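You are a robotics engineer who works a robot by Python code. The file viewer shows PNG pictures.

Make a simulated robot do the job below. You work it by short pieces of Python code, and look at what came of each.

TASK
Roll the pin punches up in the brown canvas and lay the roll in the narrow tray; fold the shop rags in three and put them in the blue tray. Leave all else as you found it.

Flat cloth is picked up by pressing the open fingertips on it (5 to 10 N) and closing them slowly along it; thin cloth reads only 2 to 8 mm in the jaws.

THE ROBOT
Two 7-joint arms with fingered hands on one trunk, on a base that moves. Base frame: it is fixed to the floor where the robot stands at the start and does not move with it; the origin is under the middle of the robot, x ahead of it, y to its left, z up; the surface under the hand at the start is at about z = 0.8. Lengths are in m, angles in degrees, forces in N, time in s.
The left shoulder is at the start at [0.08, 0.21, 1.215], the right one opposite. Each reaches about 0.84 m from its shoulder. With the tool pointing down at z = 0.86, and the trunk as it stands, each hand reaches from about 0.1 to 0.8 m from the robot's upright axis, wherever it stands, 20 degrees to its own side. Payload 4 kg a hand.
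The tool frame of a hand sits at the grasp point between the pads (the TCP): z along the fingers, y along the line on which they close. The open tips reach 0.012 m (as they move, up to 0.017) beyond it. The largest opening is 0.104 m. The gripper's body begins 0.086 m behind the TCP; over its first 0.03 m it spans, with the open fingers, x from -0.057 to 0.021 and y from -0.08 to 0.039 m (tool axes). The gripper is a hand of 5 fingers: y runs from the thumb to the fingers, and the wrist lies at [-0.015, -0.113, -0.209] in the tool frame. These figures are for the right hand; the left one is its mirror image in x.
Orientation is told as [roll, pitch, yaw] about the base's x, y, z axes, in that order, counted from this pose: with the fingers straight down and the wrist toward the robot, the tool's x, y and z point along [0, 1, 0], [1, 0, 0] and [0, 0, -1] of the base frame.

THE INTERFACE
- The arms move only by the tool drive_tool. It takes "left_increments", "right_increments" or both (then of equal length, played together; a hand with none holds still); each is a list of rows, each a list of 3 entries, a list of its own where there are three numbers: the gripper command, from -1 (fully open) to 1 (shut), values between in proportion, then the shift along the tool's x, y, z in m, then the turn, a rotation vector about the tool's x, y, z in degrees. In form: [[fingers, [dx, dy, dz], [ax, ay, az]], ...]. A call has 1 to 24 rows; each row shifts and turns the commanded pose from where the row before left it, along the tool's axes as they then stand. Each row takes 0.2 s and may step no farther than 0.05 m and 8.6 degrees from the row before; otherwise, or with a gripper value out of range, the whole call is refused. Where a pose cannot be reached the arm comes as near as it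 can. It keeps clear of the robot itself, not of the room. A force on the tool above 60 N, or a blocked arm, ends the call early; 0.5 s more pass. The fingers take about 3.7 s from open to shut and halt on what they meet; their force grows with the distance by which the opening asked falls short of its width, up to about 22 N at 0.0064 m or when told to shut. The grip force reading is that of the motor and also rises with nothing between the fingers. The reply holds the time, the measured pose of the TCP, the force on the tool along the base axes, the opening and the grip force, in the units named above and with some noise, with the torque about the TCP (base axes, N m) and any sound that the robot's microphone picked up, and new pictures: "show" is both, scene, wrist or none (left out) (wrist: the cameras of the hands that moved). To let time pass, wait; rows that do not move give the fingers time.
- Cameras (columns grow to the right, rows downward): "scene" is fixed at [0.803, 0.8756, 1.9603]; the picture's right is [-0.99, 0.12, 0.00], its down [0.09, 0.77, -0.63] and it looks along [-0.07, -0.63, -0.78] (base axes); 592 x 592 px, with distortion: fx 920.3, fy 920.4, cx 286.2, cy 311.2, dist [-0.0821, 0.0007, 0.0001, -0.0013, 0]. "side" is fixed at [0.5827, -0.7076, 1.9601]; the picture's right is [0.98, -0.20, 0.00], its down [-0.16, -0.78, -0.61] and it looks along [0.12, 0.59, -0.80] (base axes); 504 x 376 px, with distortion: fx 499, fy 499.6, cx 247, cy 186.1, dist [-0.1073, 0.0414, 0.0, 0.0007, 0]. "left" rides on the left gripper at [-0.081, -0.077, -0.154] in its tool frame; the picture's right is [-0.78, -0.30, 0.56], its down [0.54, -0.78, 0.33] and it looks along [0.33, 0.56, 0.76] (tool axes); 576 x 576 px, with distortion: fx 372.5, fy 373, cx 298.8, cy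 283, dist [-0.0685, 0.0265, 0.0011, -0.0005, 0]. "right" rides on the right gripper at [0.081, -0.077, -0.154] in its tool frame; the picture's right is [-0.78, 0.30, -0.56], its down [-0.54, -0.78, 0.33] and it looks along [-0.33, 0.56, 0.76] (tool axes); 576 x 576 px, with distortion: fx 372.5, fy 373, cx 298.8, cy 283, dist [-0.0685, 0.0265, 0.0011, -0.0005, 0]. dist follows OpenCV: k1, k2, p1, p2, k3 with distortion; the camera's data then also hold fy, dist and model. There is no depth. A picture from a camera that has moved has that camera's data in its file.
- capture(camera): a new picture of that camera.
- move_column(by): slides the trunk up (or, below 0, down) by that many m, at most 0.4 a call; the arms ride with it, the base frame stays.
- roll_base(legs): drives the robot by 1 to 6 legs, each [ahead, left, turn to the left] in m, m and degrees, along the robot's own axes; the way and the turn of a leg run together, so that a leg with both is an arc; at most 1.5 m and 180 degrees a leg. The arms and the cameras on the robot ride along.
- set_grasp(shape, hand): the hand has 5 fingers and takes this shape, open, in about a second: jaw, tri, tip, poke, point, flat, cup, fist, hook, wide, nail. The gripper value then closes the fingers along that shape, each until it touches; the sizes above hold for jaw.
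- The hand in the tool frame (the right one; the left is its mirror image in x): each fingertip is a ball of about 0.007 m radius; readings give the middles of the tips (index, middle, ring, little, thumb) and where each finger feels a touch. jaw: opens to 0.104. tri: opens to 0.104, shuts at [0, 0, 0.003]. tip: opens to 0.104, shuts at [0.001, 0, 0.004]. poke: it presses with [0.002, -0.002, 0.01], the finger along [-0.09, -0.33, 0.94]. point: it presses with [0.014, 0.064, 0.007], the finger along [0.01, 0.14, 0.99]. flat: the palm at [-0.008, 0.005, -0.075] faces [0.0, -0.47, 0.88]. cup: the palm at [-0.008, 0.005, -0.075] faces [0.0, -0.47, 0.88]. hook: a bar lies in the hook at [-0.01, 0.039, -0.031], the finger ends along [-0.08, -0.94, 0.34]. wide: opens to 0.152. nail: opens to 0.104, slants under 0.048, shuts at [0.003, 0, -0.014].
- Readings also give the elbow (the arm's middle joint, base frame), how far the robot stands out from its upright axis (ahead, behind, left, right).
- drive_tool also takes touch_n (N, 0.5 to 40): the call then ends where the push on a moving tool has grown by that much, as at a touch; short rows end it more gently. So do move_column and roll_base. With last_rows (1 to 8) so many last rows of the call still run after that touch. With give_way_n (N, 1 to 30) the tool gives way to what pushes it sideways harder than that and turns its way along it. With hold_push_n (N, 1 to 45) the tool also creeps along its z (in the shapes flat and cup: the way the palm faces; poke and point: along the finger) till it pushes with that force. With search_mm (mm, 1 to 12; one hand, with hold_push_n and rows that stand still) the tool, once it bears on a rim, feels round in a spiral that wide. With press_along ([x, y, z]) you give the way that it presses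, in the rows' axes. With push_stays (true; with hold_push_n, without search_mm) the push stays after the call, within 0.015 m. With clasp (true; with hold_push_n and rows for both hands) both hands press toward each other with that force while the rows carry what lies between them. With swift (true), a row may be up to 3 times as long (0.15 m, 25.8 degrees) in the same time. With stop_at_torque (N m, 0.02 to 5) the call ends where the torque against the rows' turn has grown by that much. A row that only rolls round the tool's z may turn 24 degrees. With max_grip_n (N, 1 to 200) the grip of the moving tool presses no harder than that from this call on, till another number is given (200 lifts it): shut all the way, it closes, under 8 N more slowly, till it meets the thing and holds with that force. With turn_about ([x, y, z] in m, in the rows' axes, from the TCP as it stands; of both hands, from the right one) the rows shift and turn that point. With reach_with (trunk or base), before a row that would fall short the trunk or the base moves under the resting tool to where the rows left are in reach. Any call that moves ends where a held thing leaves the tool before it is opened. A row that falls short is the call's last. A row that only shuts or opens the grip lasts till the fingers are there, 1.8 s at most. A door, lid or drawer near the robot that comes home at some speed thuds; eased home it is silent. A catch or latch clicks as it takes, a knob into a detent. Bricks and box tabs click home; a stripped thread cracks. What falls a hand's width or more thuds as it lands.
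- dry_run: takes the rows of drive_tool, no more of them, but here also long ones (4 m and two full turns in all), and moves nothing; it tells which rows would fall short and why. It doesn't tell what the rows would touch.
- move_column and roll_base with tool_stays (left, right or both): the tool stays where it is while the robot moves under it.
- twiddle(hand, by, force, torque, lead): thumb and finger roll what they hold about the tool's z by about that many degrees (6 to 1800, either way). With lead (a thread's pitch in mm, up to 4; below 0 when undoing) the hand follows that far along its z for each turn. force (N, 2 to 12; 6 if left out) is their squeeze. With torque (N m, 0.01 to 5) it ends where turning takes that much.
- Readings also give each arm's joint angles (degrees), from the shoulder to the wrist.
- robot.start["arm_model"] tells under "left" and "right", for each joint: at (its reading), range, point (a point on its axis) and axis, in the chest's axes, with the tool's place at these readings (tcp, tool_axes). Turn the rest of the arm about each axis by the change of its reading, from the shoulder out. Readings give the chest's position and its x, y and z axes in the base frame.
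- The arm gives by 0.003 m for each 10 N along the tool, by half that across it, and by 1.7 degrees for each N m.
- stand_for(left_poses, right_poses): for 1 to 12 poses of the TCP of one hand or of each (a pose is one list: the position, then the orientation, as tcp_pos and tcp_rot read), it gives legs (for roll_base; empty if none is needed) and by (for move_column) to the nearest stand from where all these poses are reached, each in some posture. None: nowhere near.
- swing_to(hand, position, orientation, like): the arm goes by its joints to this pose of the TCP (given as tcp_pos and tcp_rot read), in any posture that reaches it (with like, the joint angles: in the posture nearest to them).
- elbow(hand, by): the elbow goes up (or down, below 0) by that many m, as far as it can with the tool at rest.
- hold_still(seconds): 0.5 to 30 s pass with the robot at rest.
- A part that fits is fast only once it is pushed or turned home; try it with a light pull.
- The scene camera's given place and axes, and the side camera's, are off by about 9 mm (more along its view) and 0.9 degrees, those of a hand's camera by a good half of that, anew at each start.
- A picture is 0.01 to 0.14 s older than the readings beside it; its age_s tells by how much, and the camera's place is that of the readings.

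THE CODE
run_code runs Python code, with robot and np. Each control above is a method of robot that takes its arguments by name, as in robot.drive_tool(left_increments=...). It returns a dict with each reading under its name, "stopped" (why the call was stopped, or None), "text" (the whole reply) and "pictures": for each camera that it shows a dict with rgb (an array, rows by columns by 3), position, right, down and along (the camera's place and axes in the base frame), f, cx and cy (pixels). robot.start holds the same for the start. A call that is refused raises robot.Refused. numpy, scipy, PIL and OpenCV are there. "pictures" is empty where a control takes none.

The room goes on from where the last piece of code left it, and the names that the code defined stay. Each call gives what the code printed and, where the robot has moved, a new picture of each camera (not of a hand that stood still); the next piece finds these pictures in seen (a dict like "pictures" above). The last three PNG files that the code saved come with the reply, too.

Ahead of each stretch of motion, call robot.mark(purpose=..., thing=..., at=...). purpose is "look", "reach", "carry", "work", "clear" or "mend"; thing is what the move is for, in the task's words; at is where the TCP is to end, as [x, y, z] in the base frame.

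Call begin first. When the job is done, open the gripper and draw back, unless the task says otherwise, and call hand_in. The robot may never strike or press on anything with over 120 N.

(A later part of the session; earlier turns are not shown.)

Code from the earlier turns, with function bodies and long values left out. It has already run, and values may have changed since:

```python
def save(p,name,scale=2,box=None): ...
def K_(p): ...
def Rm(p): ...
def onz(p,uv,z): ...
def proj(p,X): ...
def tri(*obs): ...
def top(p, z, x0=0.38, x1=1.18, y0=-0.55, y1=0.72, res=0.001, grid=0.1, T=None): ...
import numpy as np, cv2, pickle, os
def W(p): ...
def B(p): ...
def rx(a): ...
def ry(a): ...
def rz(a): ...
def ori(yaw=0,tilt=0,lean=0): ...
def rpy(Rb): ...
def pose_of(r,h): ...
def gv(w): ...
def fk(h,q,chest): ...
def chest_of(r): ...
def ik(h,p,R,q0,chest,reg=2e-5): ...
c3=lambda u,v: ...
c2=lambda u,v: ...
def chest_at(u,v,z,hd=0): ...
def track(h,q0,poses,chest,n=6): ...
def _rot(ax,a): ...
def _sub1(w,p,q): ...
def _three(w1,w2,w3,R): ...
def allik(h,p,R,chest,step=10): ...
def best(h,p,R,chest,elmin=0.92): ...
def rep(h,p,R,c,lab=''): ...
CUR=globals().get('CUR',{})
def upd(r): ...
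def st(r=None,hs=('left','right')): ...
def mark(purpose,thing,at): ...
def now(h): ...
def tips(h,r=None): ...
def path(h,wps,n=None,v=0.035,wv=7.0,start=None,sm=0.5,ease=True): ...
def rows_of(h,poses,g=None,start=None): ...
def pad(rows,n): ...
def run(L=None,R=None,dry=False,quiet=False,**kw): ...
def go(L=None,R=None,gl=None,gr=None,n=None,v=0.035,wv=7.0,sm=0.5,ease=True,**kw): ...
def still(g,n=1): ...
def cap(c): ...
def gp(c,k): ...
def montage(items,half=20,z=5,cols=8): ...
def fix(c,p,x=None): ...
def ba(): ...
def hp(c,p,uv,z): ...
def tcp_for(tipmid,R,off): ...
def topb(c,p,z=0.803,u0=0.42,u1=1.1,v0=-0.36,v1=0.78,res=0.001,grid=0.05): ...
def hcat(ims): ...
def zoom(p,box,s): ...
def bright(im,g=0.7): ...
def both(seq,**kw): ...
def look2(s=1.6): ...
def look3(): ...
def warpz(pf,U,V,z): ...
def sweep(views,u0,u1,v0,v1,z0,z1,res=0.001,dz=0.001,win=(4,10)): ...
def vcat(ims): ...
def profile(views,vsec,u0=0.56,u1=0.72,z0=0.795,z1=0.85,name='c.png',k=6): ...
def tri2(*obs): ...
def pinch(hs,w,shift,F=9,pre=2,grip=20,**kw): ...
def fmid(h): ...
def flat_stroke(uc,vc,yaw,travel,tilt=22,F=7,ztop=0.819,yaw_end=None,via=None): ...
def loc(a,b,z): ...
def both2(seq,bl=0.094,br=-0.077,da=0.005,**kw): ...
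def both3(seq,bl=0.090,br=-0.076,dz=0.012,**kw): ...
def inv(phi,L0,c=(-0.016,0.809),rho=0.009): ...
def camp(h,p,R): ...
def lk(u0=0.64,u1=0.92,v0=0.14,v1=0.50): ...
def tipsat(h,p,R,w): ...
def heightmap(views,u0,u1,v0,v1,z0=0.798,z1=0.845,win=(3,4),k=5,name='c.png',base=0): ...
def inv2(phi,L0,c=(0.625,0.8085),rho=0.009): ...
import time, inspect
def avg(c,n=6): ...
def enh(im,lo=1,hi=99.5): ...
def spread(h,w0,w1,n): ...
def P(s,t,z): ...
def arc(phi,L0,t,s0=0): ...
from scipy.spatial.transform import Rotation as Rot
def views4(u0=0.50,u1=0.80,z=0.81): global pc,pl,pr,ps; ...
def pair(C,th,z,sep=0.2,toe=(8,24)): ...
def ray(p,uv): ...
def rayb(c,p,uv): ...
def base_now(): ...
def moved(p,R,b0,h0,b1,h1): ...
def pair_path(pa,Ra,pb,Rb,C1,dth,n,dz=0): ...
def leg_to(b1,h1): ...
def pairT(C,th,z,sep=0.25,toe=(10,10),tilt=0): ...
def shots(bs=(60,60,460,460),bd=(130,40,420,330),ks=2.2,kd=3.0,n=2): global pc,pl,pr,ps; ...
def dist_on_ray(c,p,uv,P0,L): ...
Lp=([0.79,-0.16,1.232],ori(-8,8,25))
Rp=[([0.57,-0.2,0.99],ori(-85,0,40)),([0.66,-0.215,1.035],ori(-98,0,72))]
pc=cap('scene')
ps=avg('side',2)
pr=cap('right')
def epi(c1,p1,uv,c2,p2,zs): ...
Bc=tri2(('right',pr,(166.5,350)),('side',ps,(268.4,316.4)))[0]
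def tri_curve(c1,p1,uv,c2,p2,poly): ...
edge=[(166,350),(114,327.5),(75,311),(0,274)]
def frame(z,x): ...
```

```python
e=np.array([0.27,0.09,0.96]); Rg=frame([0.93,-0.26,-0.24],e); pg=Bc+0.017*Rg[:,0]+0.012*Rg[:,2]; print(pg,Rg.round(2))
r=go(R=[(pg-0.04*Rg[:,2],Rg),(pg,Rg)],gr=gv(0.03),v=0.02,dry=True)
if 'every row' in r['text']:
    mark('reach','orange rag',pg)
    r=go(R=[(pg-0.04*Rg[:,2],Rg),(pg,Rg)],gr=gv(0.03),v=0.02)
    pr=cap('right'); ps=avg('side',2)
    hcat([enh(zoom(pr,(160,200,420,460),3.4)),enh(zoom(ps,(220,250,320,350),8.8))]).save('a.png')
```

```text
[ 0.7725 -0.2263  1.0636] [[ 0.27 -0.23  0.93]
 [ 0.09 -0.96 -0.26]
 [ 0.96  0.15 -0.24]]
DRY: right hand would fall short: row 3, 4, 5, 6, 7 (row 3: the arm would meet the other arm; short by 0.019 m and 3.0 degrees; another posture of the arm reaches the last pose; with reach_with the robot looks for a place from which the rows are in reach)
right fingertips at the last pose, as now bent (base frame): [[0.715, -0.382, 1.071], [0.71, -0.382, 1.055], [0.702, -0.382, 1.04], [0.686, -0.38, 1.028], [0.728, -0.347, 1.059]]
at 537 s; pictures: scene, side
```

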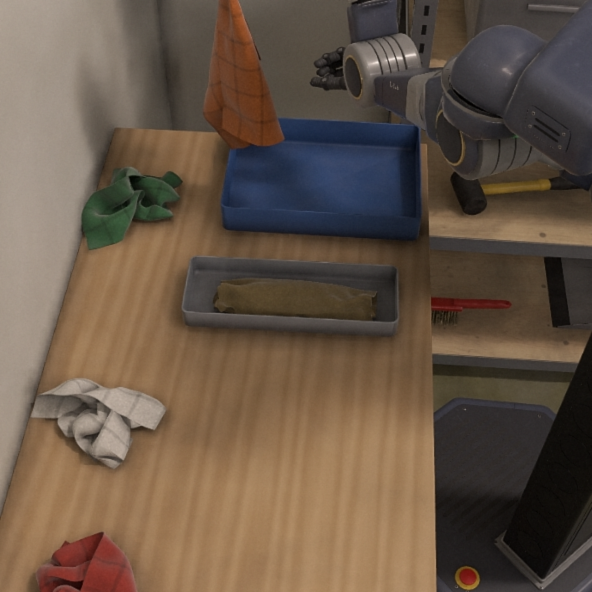

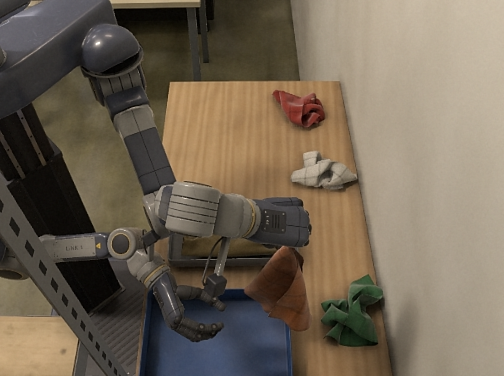

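```python
import io,contextlib
def dry(**kw):
    f=io.StringIO()
    with contextlib.redirect_stdout(f): r=go(dry=True,**kw)
    t=r['text'].split('\n')[0]; return 'OK' if 'every row' in t else t[:170]
for be,pi in ((-15,0),(-15,-10),(0,10),(0,0),(10,12),(10,0)):
    z=[np.cos(np.radians(be))*np.cos(np.radians(pi)),np.sin(np.radians(be))*np.cos(np.radians(pi)),-np.sin(np.radians(pi))]
    Rg=frame(z,e); pg=Bc+0.017*e+0.012*Rg[:,2]
    print(be,pi,dry(R=[(pg-0.04*Rg[:,2],Rg),(pg,Rg)],v=0.02))
```

```text
-15 0 right hand would fall short: row 5, 6, 7 (row 5: joint 7 at its end (1 is at the shoulder); short by 0.016 m and 2.0 degrees; another posture of the arm reaches the last 
-15 -10 right hand would fall short: row 4, 5, 6, 7 (row 4: joint 7 at its end (1 is at the shoulder); short by 0.012 m and 5.0 degrees; another posture of the arm reaches the la
0 10 OK
0 0 right hand would fall short: row 6 (row 6: joint 7 at its end (1 is at the shoulder); short by 0.017 m and 0.0 degrees; another posture of the arm reaches the last pose; 
10 12 OK
10 0 OK
at 537 s; pictures: scene, side
```

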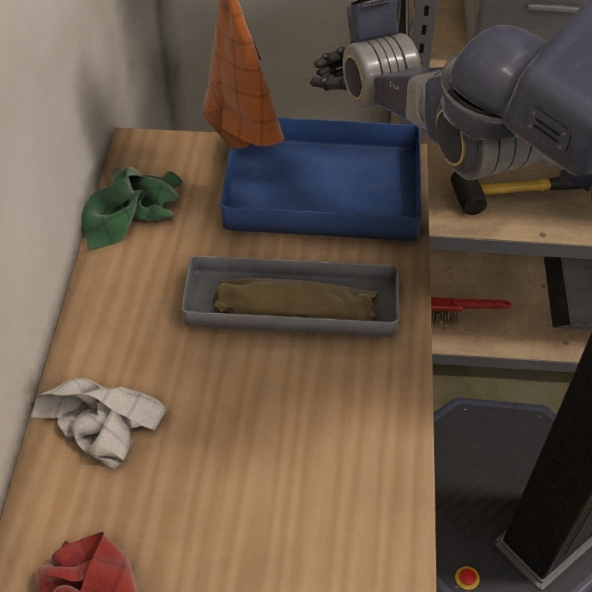

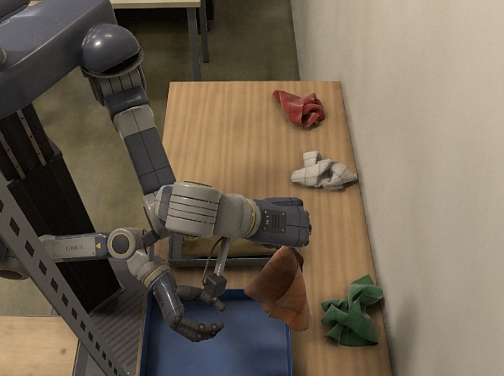

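```python
def zdir(be,pi): return np.array([np.cos(np.radians(be))*np.cos(np.radians(pi)),np.sin(np.radians(be))*np.cos(np.radians(pi)),-np.sin(np.radians(pi))])
Rg=frame(zdir(4,13),e); pg=Bc+0.017*e+0.012*Rg[:,2]+0.004*Rg[:,1]
wp=[(pg-0.04*Rg[:,2]-0.002*Rg[:,1],Rg),(pg,Rg)]
assert dry(R=wp,v=0.02)=='OK'
mark('reach','orange rag',pg)
r=go(R=wp,gr=gv(0.03),v=0.02)
pr=cap('right'); ps=avg('side',2)
hcat([enh(zoom(pr,(160,200,420,460),3.4)),enh(zoom(ps,(220,250,320,350),8.8))]).save('a.png')
```

```text
t 538.5 stopped None
  right p [ 0.7727 -0.2261  1.0642] lean,tilt,yaw [ 76.9   3.9 -85.2] F [-3.7 -0.8  3.1] w 0.0316 gf 0.0 q [-60.  31.  28.  72. -60. -25. 124.] el [ 0.27 -0.04  1.02]
at 539 s; pictures: scene, right, side, a.png
```

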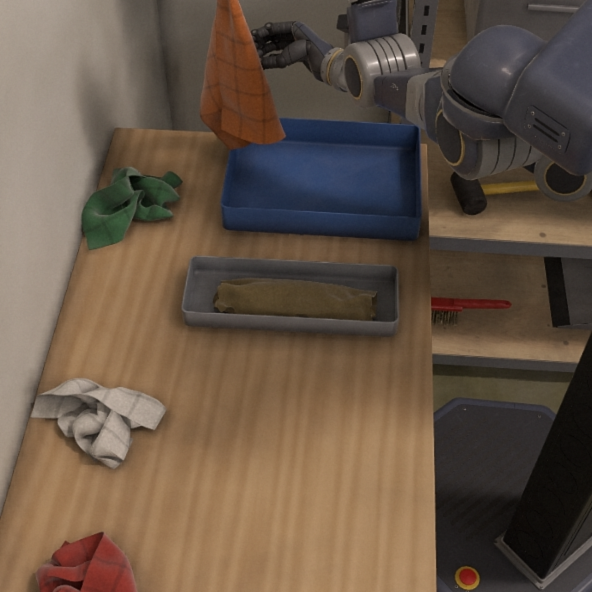

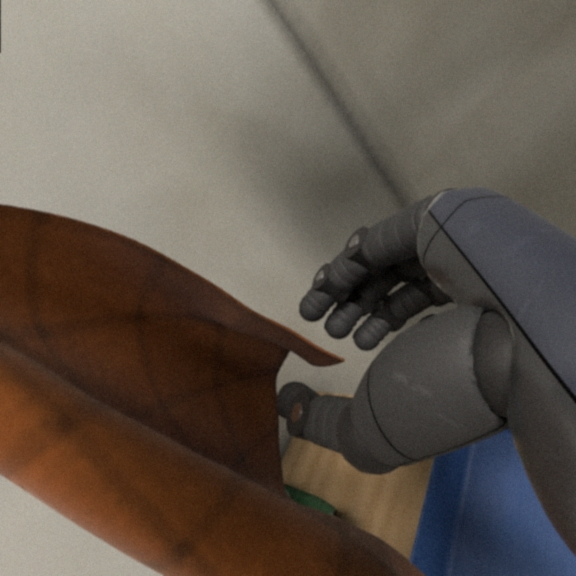

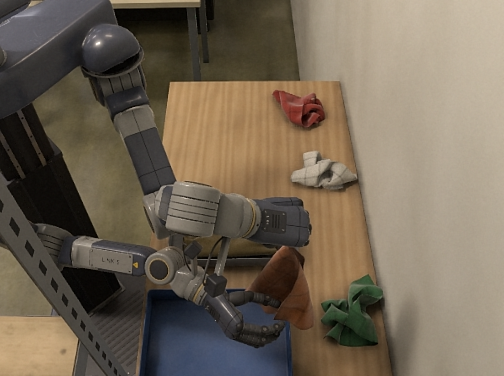

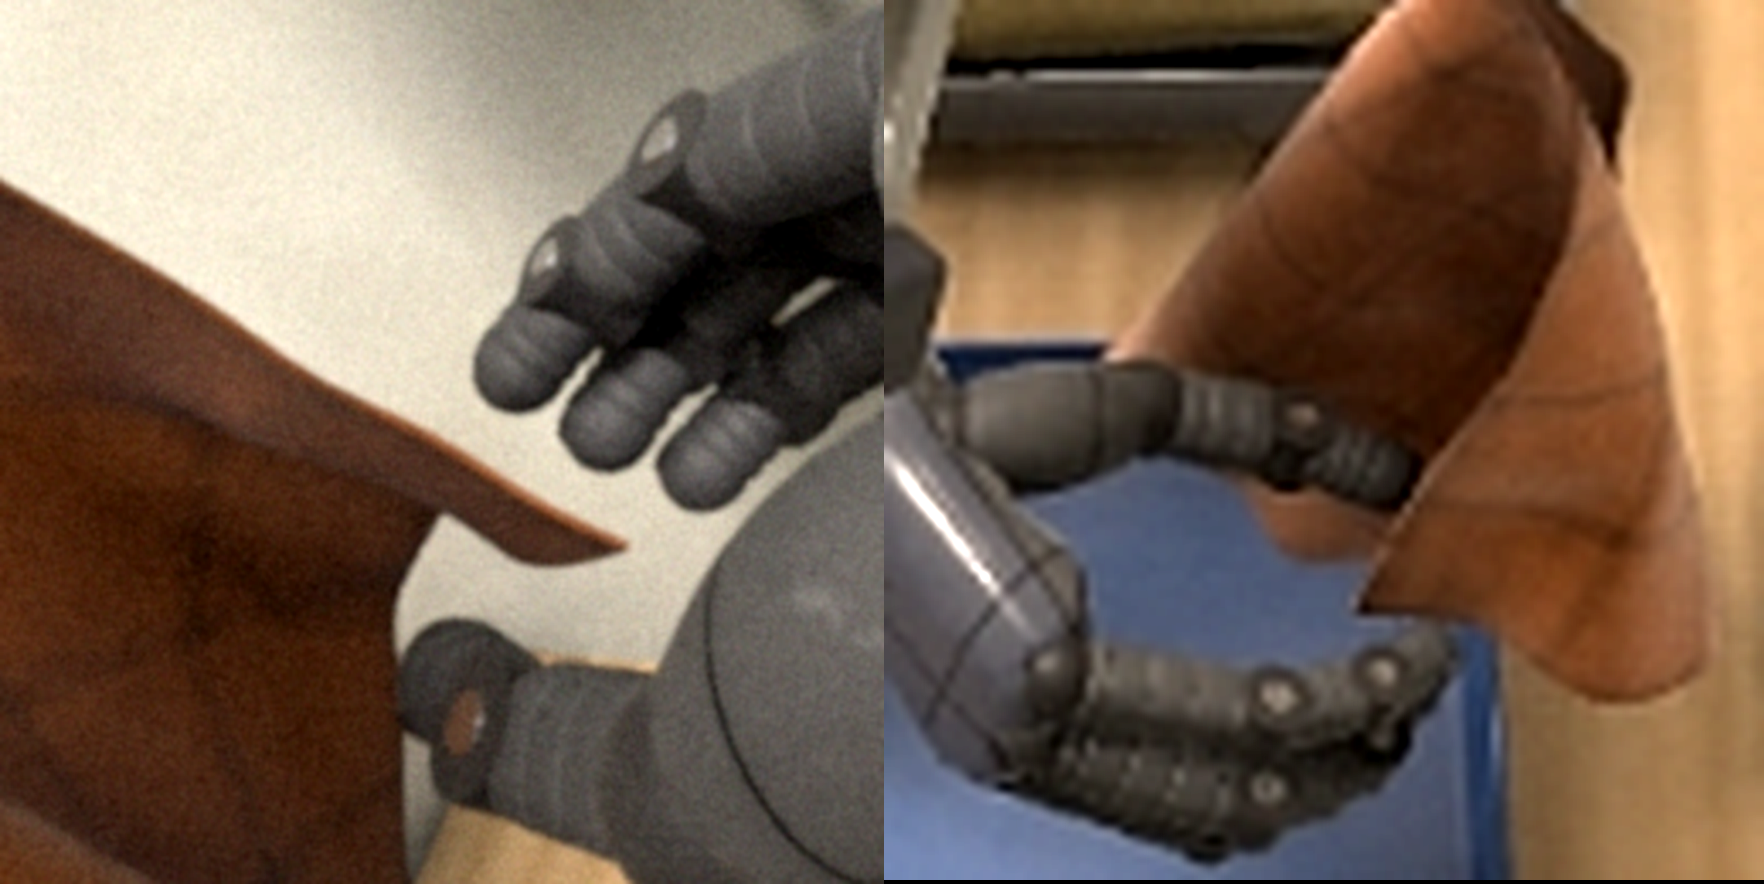

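```python
X,err=tri2(('right',pr,(344.3,360.7)),('side',ps,(273.9,319.1))); p,R=now('right'); print(X,err,R.T@(X-p))
```

```text
[ 0.7661 -0.231   1.0477] [0.0006, 0.0006] [-0.0179  0.0032 -0.003 ]
at 539 s; pictures: none, as the robot has not moved
```

```python
mark('work','orange rag',p+R[:,2]*0.009)
r=run(None,[[gv(0.028),[0,0.0015,0.005],[0,0,0]],[gv(0.024),[0,0.0015,0.004],[0,0,0]]]+still(1,3),max_grip_n=16)
pr=cap('right'); ps=avg('side',2)
hcat([enh(zoom(pr,(160,200,420,460),3.4)),enh(zoom(ps,(220,250,320,350),8.8))]).save('a.png')
```

```text
t 541.7 stopped None
  right p [ 0.7821 -0.2285  1.0621] lean,tilt,yaw [ 76.9   3.9 -85.2] F [-5.3 -0.2  1.6] w 0.0 gf 15.4 q [-60.  33.  31.  70. -62. -23. 125.] el [ 0.28 -0.04  1.02]
at 542 s; pictures: scene, right, side, a.png
```

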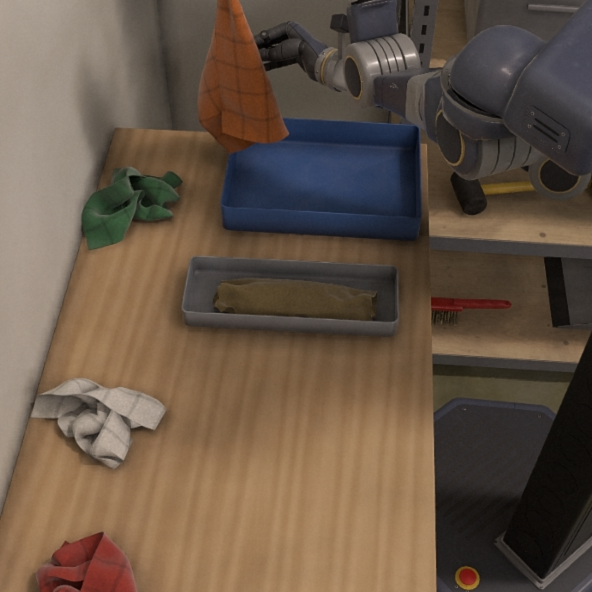

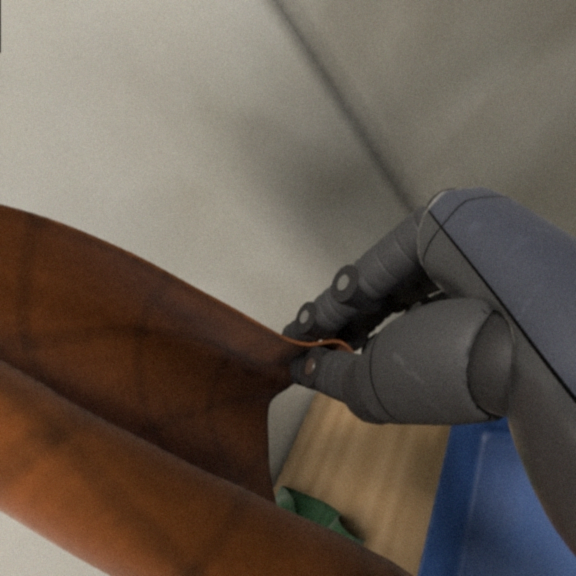

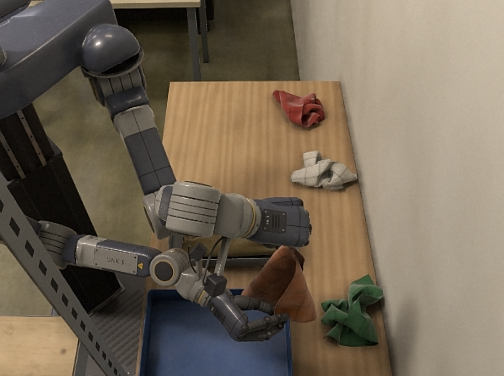

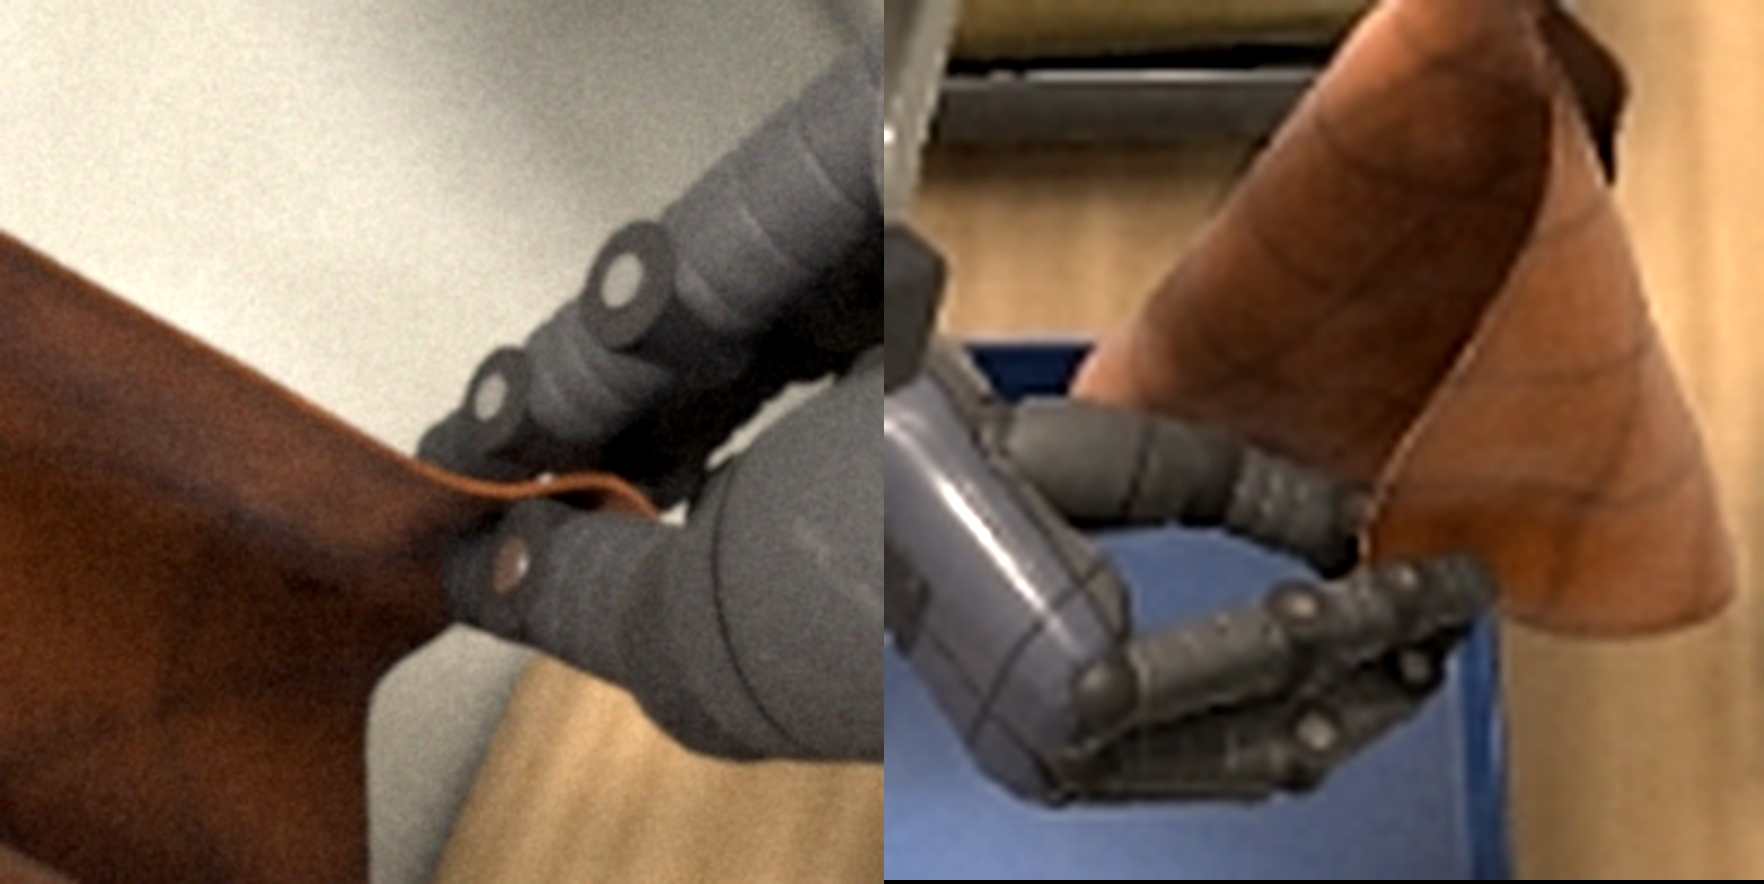

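```python
from scipy.spatial.transform import Slerp
def slerpR(R0,R1,s): return Slerp([0,1],Rot.from_matrix([R0,R1]))(float(np.clip(s,0,1))).as_matrix()
def sm(s): s=np.clip(s,0,1); return 0.4*s+0.6*(3*s*s-2*s**3)
def spread_path(L1,R1,n=18,lead=(1.0,1.0,0.0),slack=0.008):
    pa,Ra=now('left'); pb,Rb=now('right'); (qa,Qa),(qb,Qb)=L1,R1; qa=np.array(qa,float); qb=np.array(qb,float)
    d0=pa-pb; d1=qa-qb; l0,l1=np.linalg.norm(d0),np.linalg.norm(d1); om=np.arccos(d0@d1/l0/l1); L=[];Rr=[]
    for i in range(1,n+1):
        t=i/n; s=sm((t-lead[2])/(1-lead[2]))
        d=(np.sin((1-s)*om)*d0/l0+np.sin(s*om)*d1/l1)/np.sin(om)*(l0+(l1-l0)*s-slack*np.sin(np.pi*t))
        C=(pa+pb)/2+((qa+qb)/2-(pa+pb)/2)*s
        L.append((C+d/2,slerpR(Ra,Qa,sm(t/lead[0])))); Rr.append((C-d/2,slerpR(Rb,Qb,sm(s/lead[1]))))
    return L,Rr
def dryp(L,Rr):
    f=io.StringIO()
    with contextlib.redirect_stdout(f): r=run(rows_of('left',L),rows_of('right',Rr),dry=True)
    t=[x for x in r['text'].split('\n') if 'fingertips' not in x]; return 'OK' if 'every row' in t[0] else ' | '.join(x[:200] for x in t)
L1=([0.727,-0.20,1.17],ori(-96,0,-3)); R1=([0.542,-0.197,1.17],ori(-63,0,14))
print(camp('left',np.array(L1[0]),L1[1]),camp('right',np.array(R1[0]),R1[1]))
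for lead in ((1,1,0),(0.8,1,0.1),(0.75,1,0.25)):
    L,Rr=spread_path(L1,R1,22,lead); print(lead,dryp(L,Rr))
```

```text
[ 0.6626 -0.1158  1.328 ] [ 0.5439 -0.1096  1.339 ]
(1, 1, 0) OK
(0.8, 1, 0.1) right hand would fall short: row 16, 17, 18 (row 16: the arm would meet the other arm; short by 0.015 m and 4.0 degrees; another posture of the arm reaches the last pose; with reach_with the robot loo
(0.75, 1, 0.25) left hand would fall short: row 18 (row 18: the arm would meet the other arm; short by 0.01 m and 0.0 degrees; another posture of the arm reaches the last pose; with reach_with the robot looks for a p | right hand would fall short: row 18 (row 18: the arm would meet the other arm; short by 0.015 m and 4.0 degrees; another posture of the arm reaches the last pose; with reach_with the robot looks for a
at 542 s; pictures: scene, side
```

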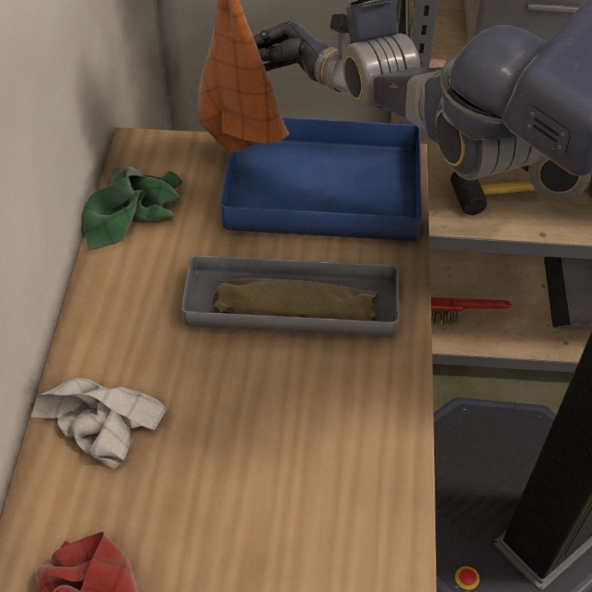

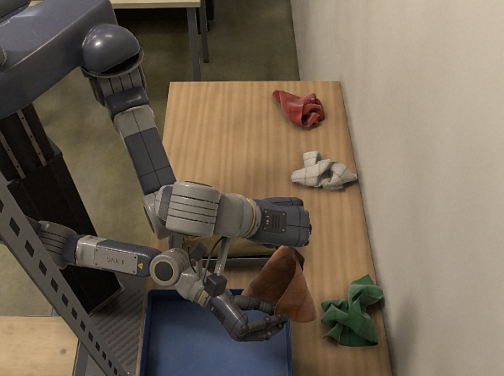

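```python
L,Rr=spread_path(L1,R1,22,(1,1,0))
mark('work','orange rag',L1[0])
r=run(rows_of('left',L),rows_of('right',Rr))
time.sleep(2.0)
pc=cap('scene'); ps=cap('side'); pr=cap('right'); pl=cap('left')
hcat([enh(zoom(pc,(180,0,480,250),2.8)),enh(zoom(ps,(110,190,330,376),3.8))]).save('c.png')
```

```text
t 546.7 stopped None
  left p [ 0.7273 -0.2015  1.1708] lean,tilt,yaw [ -3.    0.6 -95.9] F [-1.2  1.8  0.6] w 0.0 gf 16.1 q [ -30.   82.   60.   80.  -33. -115.  -72.] el [ 0.5  -0.09  1.24]
  right p [ 0.5415 -0.1975  1.1692] lean,tilt,yaw [ 13.9   0.1 -63. ] F [ 3.3 -2.9  0.6] w 0.0 gf 16.5 q [ -59.   54.   24.  112.  -46. -115.   21.] el [ 0.36 -0.03  1.09]
at 549 s; pictures: scene, right, left, side, c.png
```

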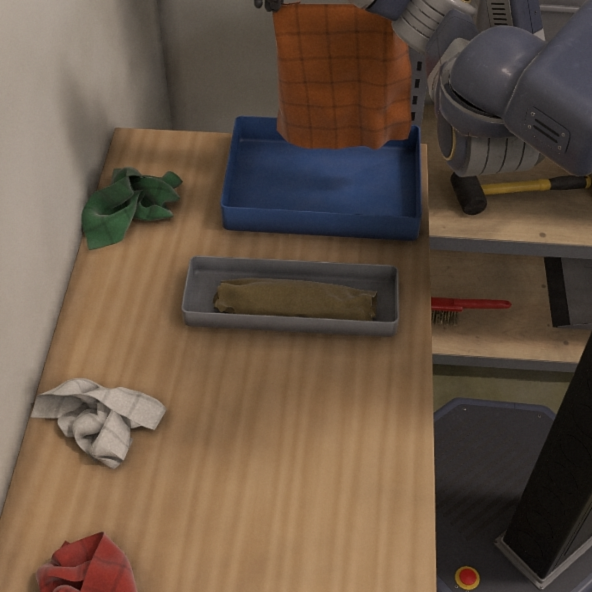

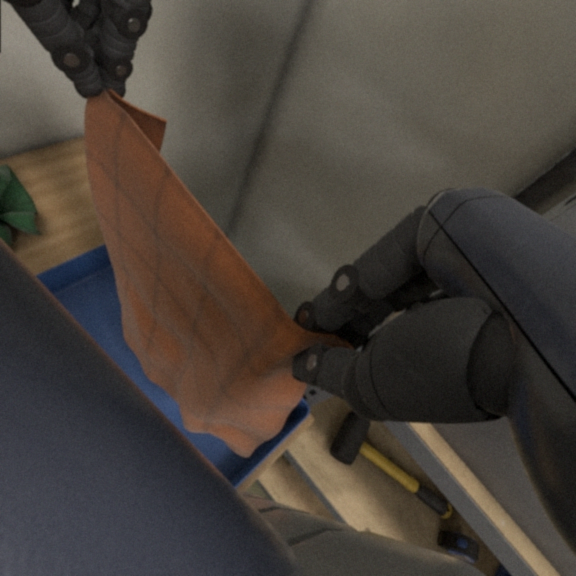

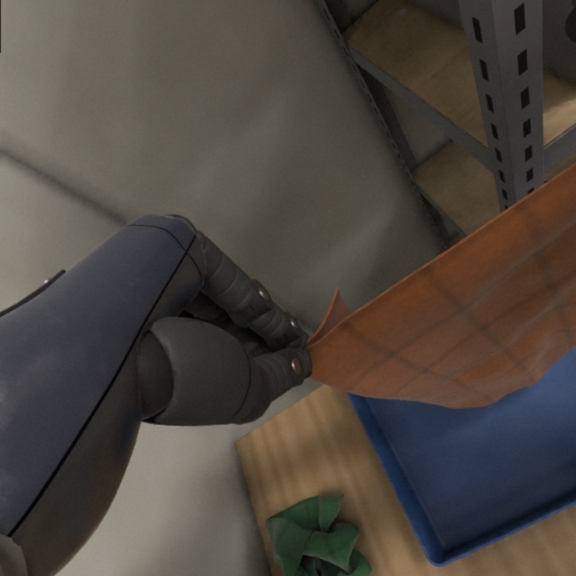

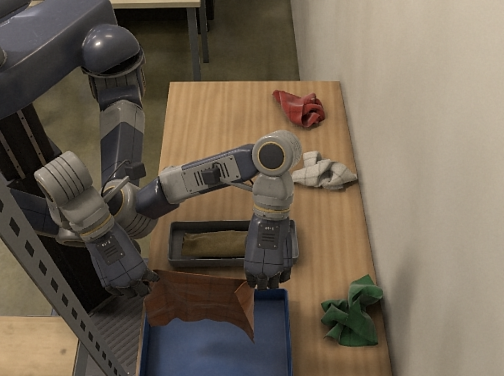

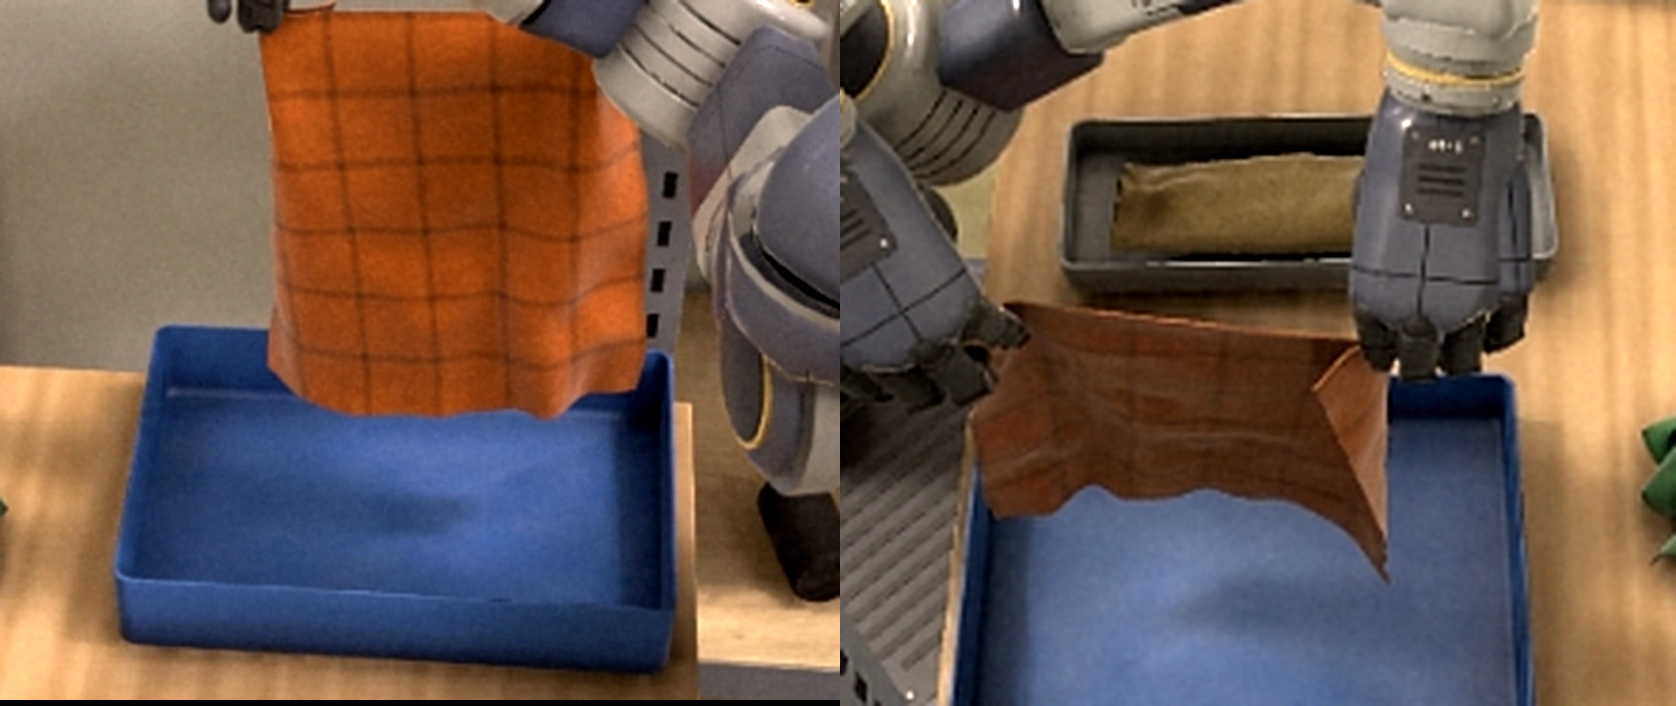

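```python
c=chest_of(CUR)
for p,R in (([0.66,-0.215,1.215],ori(-75,10,0)),([0.70,-0.215,1.215],ori(-70,10,-10)),([0.70,-0.215,1.215],ori(-60,20,-10))): rep('right',np.array(p),R,c)
for p in ([0.71,-0.185,1.045],[0.75,-0.185,1.0]):
  for yaw in (-10,10,25):
    for ln in (-60,-77): rep('left',np.array(p),ori(yaw,0,ln),c,'%d %d'%(yaw,ln))
R1=([0.69,-0.22,1.215],ori(-65,12,-5))
for yaw in (-10,5,20):
    L1=([0.745,-0.20,1.045],ori(yaw,0,-72))
    L,Rr=spread_path(L1,R1,22,(1,1,0)); print(yaw,dryp(L,Rr))
```

```text
right  [ 0.66  -0.215  1.215] ('m9', array([ -15.,  115., -103.,   66.,   72., -101.,  101.]), array([ 0.3578, -0.2434,  1.4146]))
   right  [ 0.7   -0.215  1.215] ('m12', array([ -29.,  112., -112.,   44.,   73.,  -99.,   83.]), array([ 0.3945, -0.1899,  1.4031]))
   right  [ 0.7   -0.215  1.215] ('m15', array([ -51.,   70.,   -1.,   60.,  -54., -100.,   37.]), array([ 0.4144, -0.0675,  1.1631]))
   left -10 -60 [ 0.71  -0.185  1.045] ('m33', array([  72.,   54., -106.,  114.,   -0.,  -43.,  130.]), array([0.6698, 0.318 , 1.1157]))
   left -10 -77 [ 0.71  -0.185  1.045] ('m39', array([ 10.,  -4.,  -4., 108.,  42., -32.,  40.]), array([0.4182, 0.228 , 0.9884]))
   left 10 -60 [ 0.71  -0.185  1.045] ('m32', array([ 65.,  19., -92., 115., -25., -63., 116.]), array([0.5378, 0.2485, 1.0019]))
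   left 10 -77 [ 0.71  -0.185  1.045] ('m37', array([ 25.,  -9., -34., 110., -35., -26., 112.]), array([0.3968, 0.2356, 0.9924]))
   left 25 -60 [ 0.71  -0.185  1.045] ('m37', array([-30.,   6.,   4., 110., -49., -69., 118.]), array([0.4532, 0.1872, 0.9855]))
   left 25 -77 [ 0.71  -0.185  1.045] ('m31', array([ 53.,  -9., -72., 106., -69., -44., 141.]), array([0.396 , 0.2149, 0.9908]))
   left -10 -60 [ 0.75  -0.185  1.   ] ('m44', array([-47.,   8.,  61., 103.,  26., -48.,  35.]), array([0.4315, 0.1695, 0.9874]))
   left -10 -77 [ 0.75  -0.185  1.   ] ('m31', array([-76.,  -5.,  83.,  95.,  59., -26.,  27.]), array([0.4522, 0.2365, 0.9874]))
   left 10 -60 [ 0.75  -0.185  1.   ] ('m41', array([-66.,   2.,  60., 106., -21., -43.,  91.]), array([0.4347, 0.2048, 0.9857]))
   left 10 -77 [ 0.75  -0.185  1.   ] ('m47', array([ 53.,  -9., -51., 100., -20., -15.,  96.]), array([0.3928, 0.2111, 0.9912]))
   left 25 -60 [ 0.75  -0.185  1.   ] ('m45', array([-61.,   7.,  47., 102., -48., -54., 117.]), array([0.4306, 0.1843, 0.9863]))
   left 25 -77 [ 0.75  -0.185  1.   ] ('m22', array([ 50.,  -4., -65.,  97., -70., -38., 150.]), array([0.4204, 0.2176, 0.9873]))
-10 OK
5 left hand would fall short: row 8 (row 8: the arm would meet the other arm; short by 0.007 m and 6.0 degrees; another posture of the arm reaches the last pose; with reach_with the robot looks for a pl
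20 OK
at 549 s; pictures: scene, side
```

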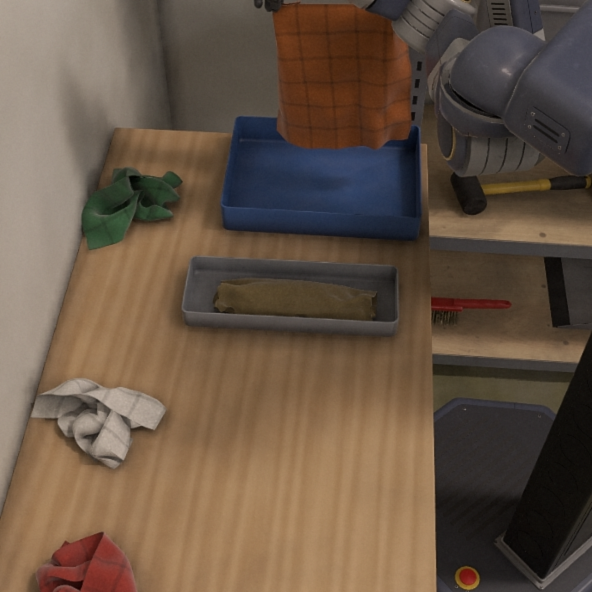

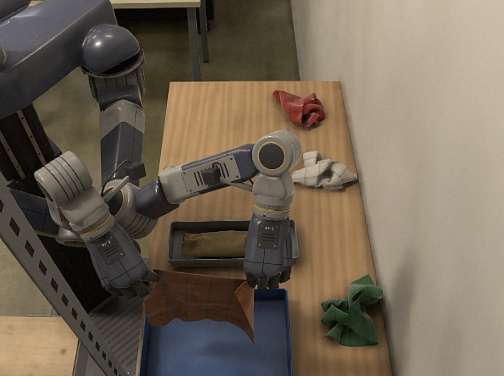

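```python
L1=([0.745,-0.205,1.045],ori(-22,0,-72))
L,Rr=spread_path(L1,R1,20,(1,1,0)); print(dryp(L,Rr))
assert dryp(L,Rr)=='OK'
mark('mend','orange rag',L1[0])
r=run(rows_of('left',L),rows_of('right',Rr),quiet=True)
p,R=now('left')
r=run(still(gv(0.034),2)+rows_of('left',path('left',[(p-R[:,2]*0.05-R[:,0]*-0.0+[0,0,-0.035],R)],n=4),g=gv(0.034)),None)
time.sleep(2.2)
pc=cap('scene'); ps=cap('side'); pr=cap('right'); pl=cap('left')
hcat([enh(zoom(pc,(180,0,480,250),2.8)),enh(zoom(ps,(130,190,350,376),3.8))]).save('c.png')
```

```text
OK
t 553.6 stopped stopped in row 13 (left hand): the arm was blocked (arm near the other arm); the commanded pose is now the measured one
  left p [ 0.747  -0.2015  1.0937] lean,tilt,yaw [-40.9  11.8 -55.5] F [ 1.8  1.7 -0.9] w 0.0 gf 16.0 q [ -29.   74.   89.   90.  -13. -103.  -49.] el [ 0.5  -0.08  1.2 ]
  right p [ 0.6117 -0.2104  1.2034] lean,tilt,yaw [  3.4   6.5 -64.6] F [ 1.4 -1.3 -0.5] w 0.0 gf 15.9 q [-84.  84.  59.  88. -90. -78.  16.] el [0.37 0.11 1.24]
  > stops so far: 1
  > stopped in row 13 (left hand): the arm was blocked (arm near the other arm); the commanded pose is now the measured one
t 556.3 stopped None
  left p [ 0.7706 -0.1754  1.0952] lean,tilt,yaw [-40.9  11.9 -55.5] F [-0.4  1.7 -2. ] w 0.034 gf 0.0 q [ -23.   74.   87.   88.  -12. -107.  -51.] el [ 0.53 -0.08  1.2 ]
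  > stops so far: 1
at 560 s; pictures: scene, right, left, side, c.png
```

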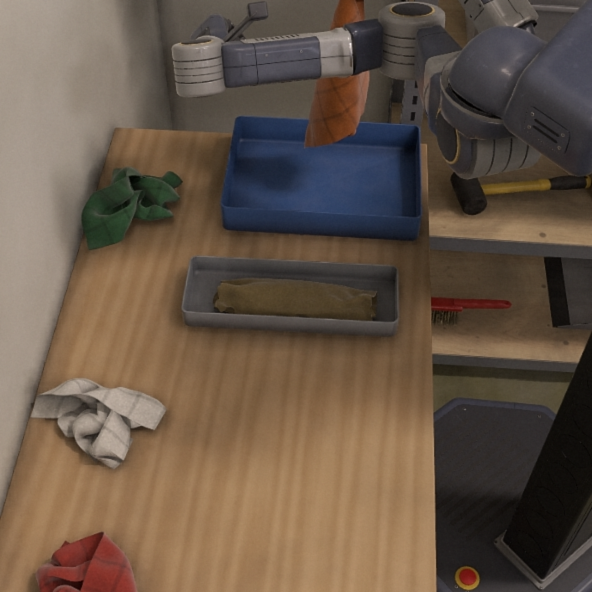

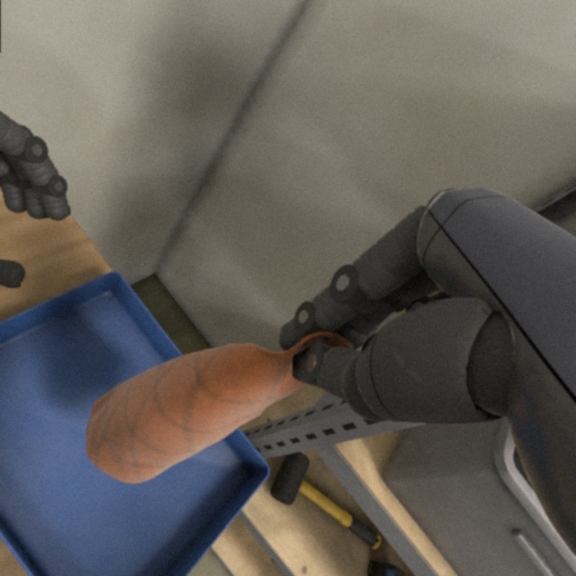

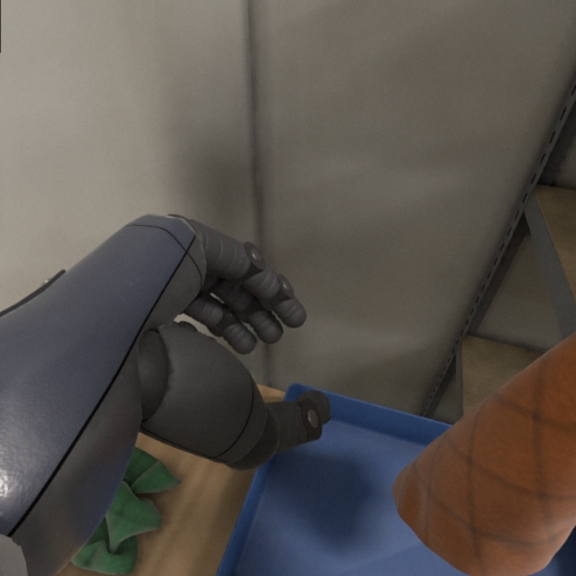

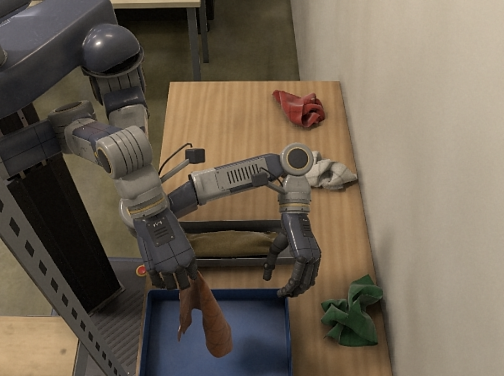

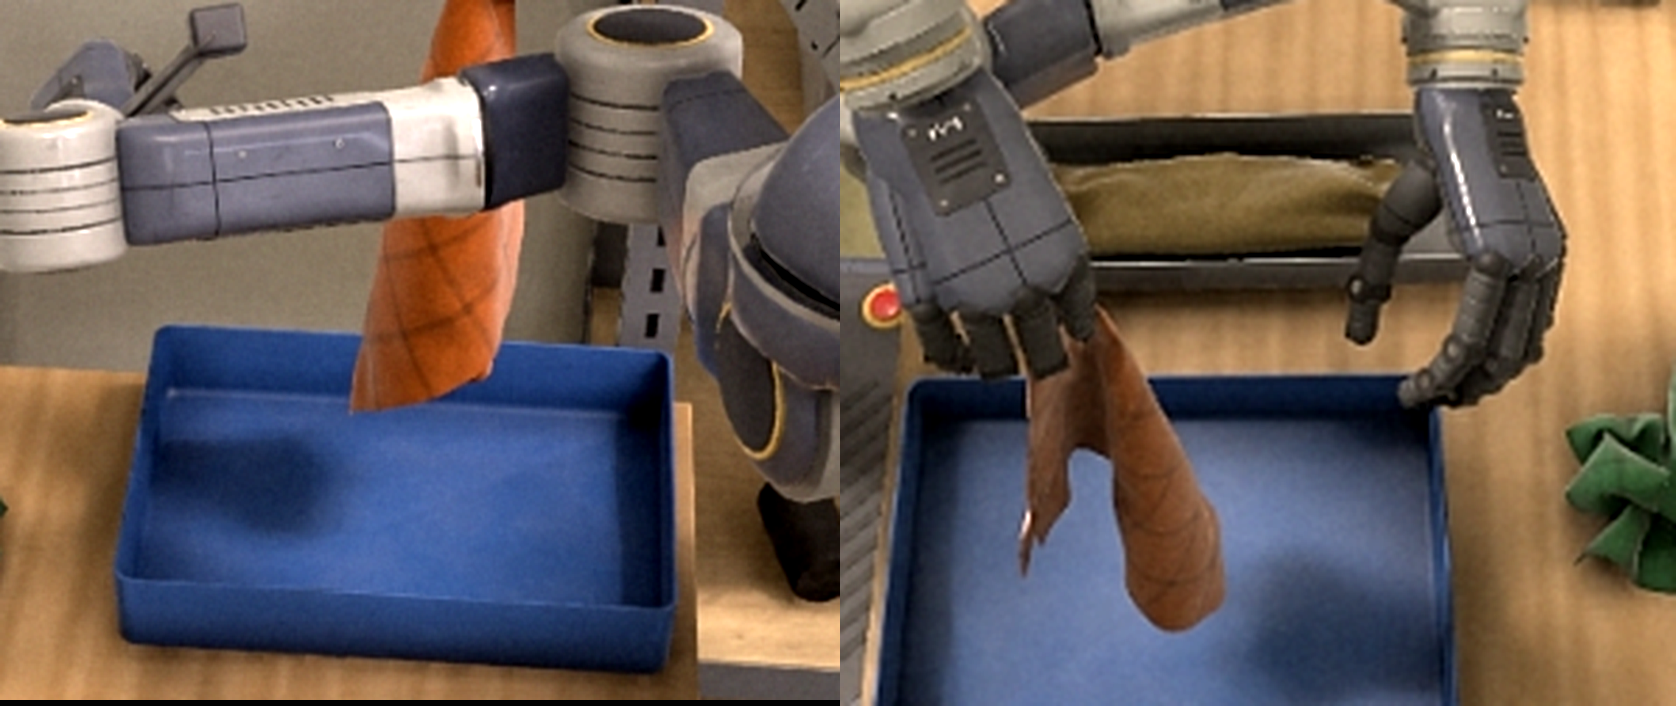

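```python
c=chest_at(0.2406,0.1237,1.40,-47.7)
for p,R in (([0.76,-0.14,1.235],ori(-30,60,0)),([0.74,-0.16,1.235],ori(-35,60,-10)),([0.74,-0.16,1.235],ori(-35,20,-30))): rep('right',np.array(p),R,c)
c0=chest_of(CUR)
for p,R in (([0.76,0.02,1.0],ori(10,0,-72)),([0.80,0.0,1.0],ori(0,0,-65))): rep('left',np.array(p),R,c); rep('left',np.array(p),R,c0)
for C,z in (((0.635,-0.2),1.17),((0.635,-0.28),0.99),((0.635,-0.12),0.92),((0.635,-0.2),0.83)):
    rep('left',np.array([C[0]+0.115,C[1],z]),ori(-96,0,0),c); rep('right',np.array([C[0]-0.115,C[1],z]),ori(-68,0,8),c)
print(dry(L=[([0.80,-0.08,1.05],ori(-25,5,-55)),([0.80,0.0,1.0],ori(0,0,-65))],v=0.025))
```

```text
right  [ 0.76  -0.14   1.235] ('m58', array([-19.,  41., -57.,  78., -57., -57.,  81.]), array([ 0.2949, -0.181 ,  1.1669]))
   right  [ 0.74  -0.16   1.235] ('m43', array([-27.,  42., -52.,  74., -62., -72.,  76.]), array([ 0.3095, -0.1594,  1.1686]))
   right  [ 0.74  -0.16   1.235] ('m26', array([ -34.,   98., -114.,   51.,   48.,  -89.,   72.]), array([ 0.4201, -0.1626,  1.4485]))
   left  [0.76 0.02 1.  ] ('m43', array([ 13., -23.,  19.,  92., 105., -26., -26.]), array([0.3338, 0.2777, 1.1314]))
   left  [0.76 0.02 1.  ] ('m31', array([-10., -33.,  34., 116.,  66., -19.,  28.]), array([0.3487, 0.3441, 1.043 ]))
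   left  [0.8 0.  1. ] ('m57', array([ 13.,  -9.,  27.,  88.,  76., -43.,  -9.]), array([0.3902, 0.2352, 1.1068]))
   left  [0.8 0.  1. ] ('m38', array([-38., -25.,  65., 109.,  63., -36.,  31.]), array([0.4253, 0.3334, 1.0177]))
   left  [ 0.75 -0.2   1.17] ('m49', array([ 43.,  74., -75.,  77.,  83., -66., -19.]), array([0.7353, 0.2022, 1.3159]))
   right  [ 0.52 -0.2   1.17] ('m23', array([ 14.,  95., -99., 112.,  56., -92., 123.]), array([ 0.2602, -0.3485,  1.4301]))
   left  [ 0.75 -0.28  0.99] ('m43', array([  4.,  46., -12.,  45.,  36., -65., -50.]), array([0.5952, 0.0698, 1.1776]))
   right  [ 0.52 -0.28  0.99] ('m42', array([-37.,  11.,  12.,  94., -24., -73.,  48.]), array([ 0.1739, -0.0789,  1.1016]))
   left  [ 0.75 -0.12  0.92] ('m55', array([ 51.,  32., -62.,  67.,  57., -60., -54.]), array([0.5971, 0.232 , 1.1415]))
   right  [ 0.52 -0.12  0.92] ('m39', array([-65.,   5.,   9.,  87., -36., -76.,  83.]), array([ 0.1399, -0.0721,  1.0993]))
   left  [ 0.75 -0.2   0.83] ('m27', array([  5.,  36.,   2.,  29.,  39., -49., -77.]), array([0.5663, 0.0966, 1.1475]))
   right  [ 0.52 -0.2   0.83] ('m59', array([ -5.,   7., -41.,  68., -33., -56.,  85.]), array([ 0.1433, -0.1001,  1.1003]))
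OK
at 561 s; pictures: scene, side
```

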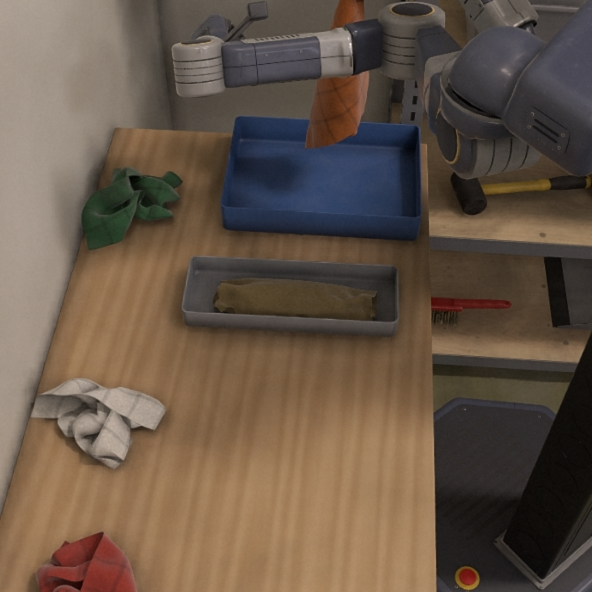

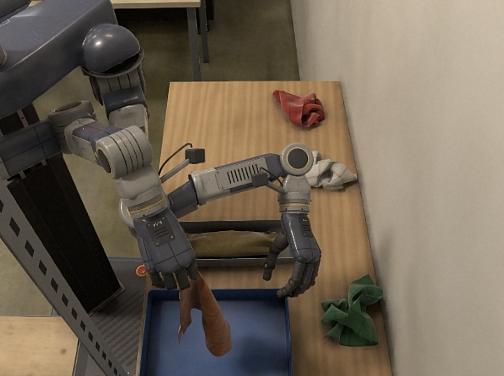

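```python
mark('mend','orange rag',[0.80,0.0,1.0])
r=go(L=[([0.80,-0.08,1.05],ori(-25,5,-55)),([0.80,0.0,1.0],ori(0,0,-65))],v=0.025)
assert r['stopped'] is None
r=robot.move_column(by=0.115,tool_stays='both'); upd(r); st(); print(chest_of(CUR)[0])
print(dry(R=[([0.74,-0.17,1.235],ori(-35,60,-5))],v=0.02))
```

```text
t 563.5 stopped None
  left p [ 0.8001 -0.0005  1.    ] lean,tilt,yaw [-64.9   0.1   0.2] F [ 0.3  1.5 -0.8] w 0.034 gf 0.0 q [ -15.   69.  128.  110.    8. -101.  -47.] el [ 0.57 -0.06  1.19]
  > stops so far: 1
t 565.8 stopped None
  left p [ 0.8002 -0.0004  0.9996] lean,tilt,yaw [-64.8   0.1   0.2] F [-0.6  1.3 -0.3] w 0.034 gf 0.1 q [-11.  56. 136.  90.  16. -93. -57.] el [ 0.57 -0.03  1.25]
  right p [ 0.6123 -0.2099  1.2029] lean,tilt,yaw [  3.4   6.5 -64.6] F [ 0.6 -1.2  0.5] w 0.0 gf 16.5 q [-88.  70.  69.  92. -80. -68.  21.] el [0.34 0.11 1.29]
  > stops so far: 1
[0.2457 0.1196 1.3989]
right hand would fall short: row 6, 7, 8, 9, 10 (row 6: the arm would meet the other arm; short by 0.016 m and 7.0 degrees; the last pose is in reach with the trunk moved
at 566 s; pictures: scene, left, side
```

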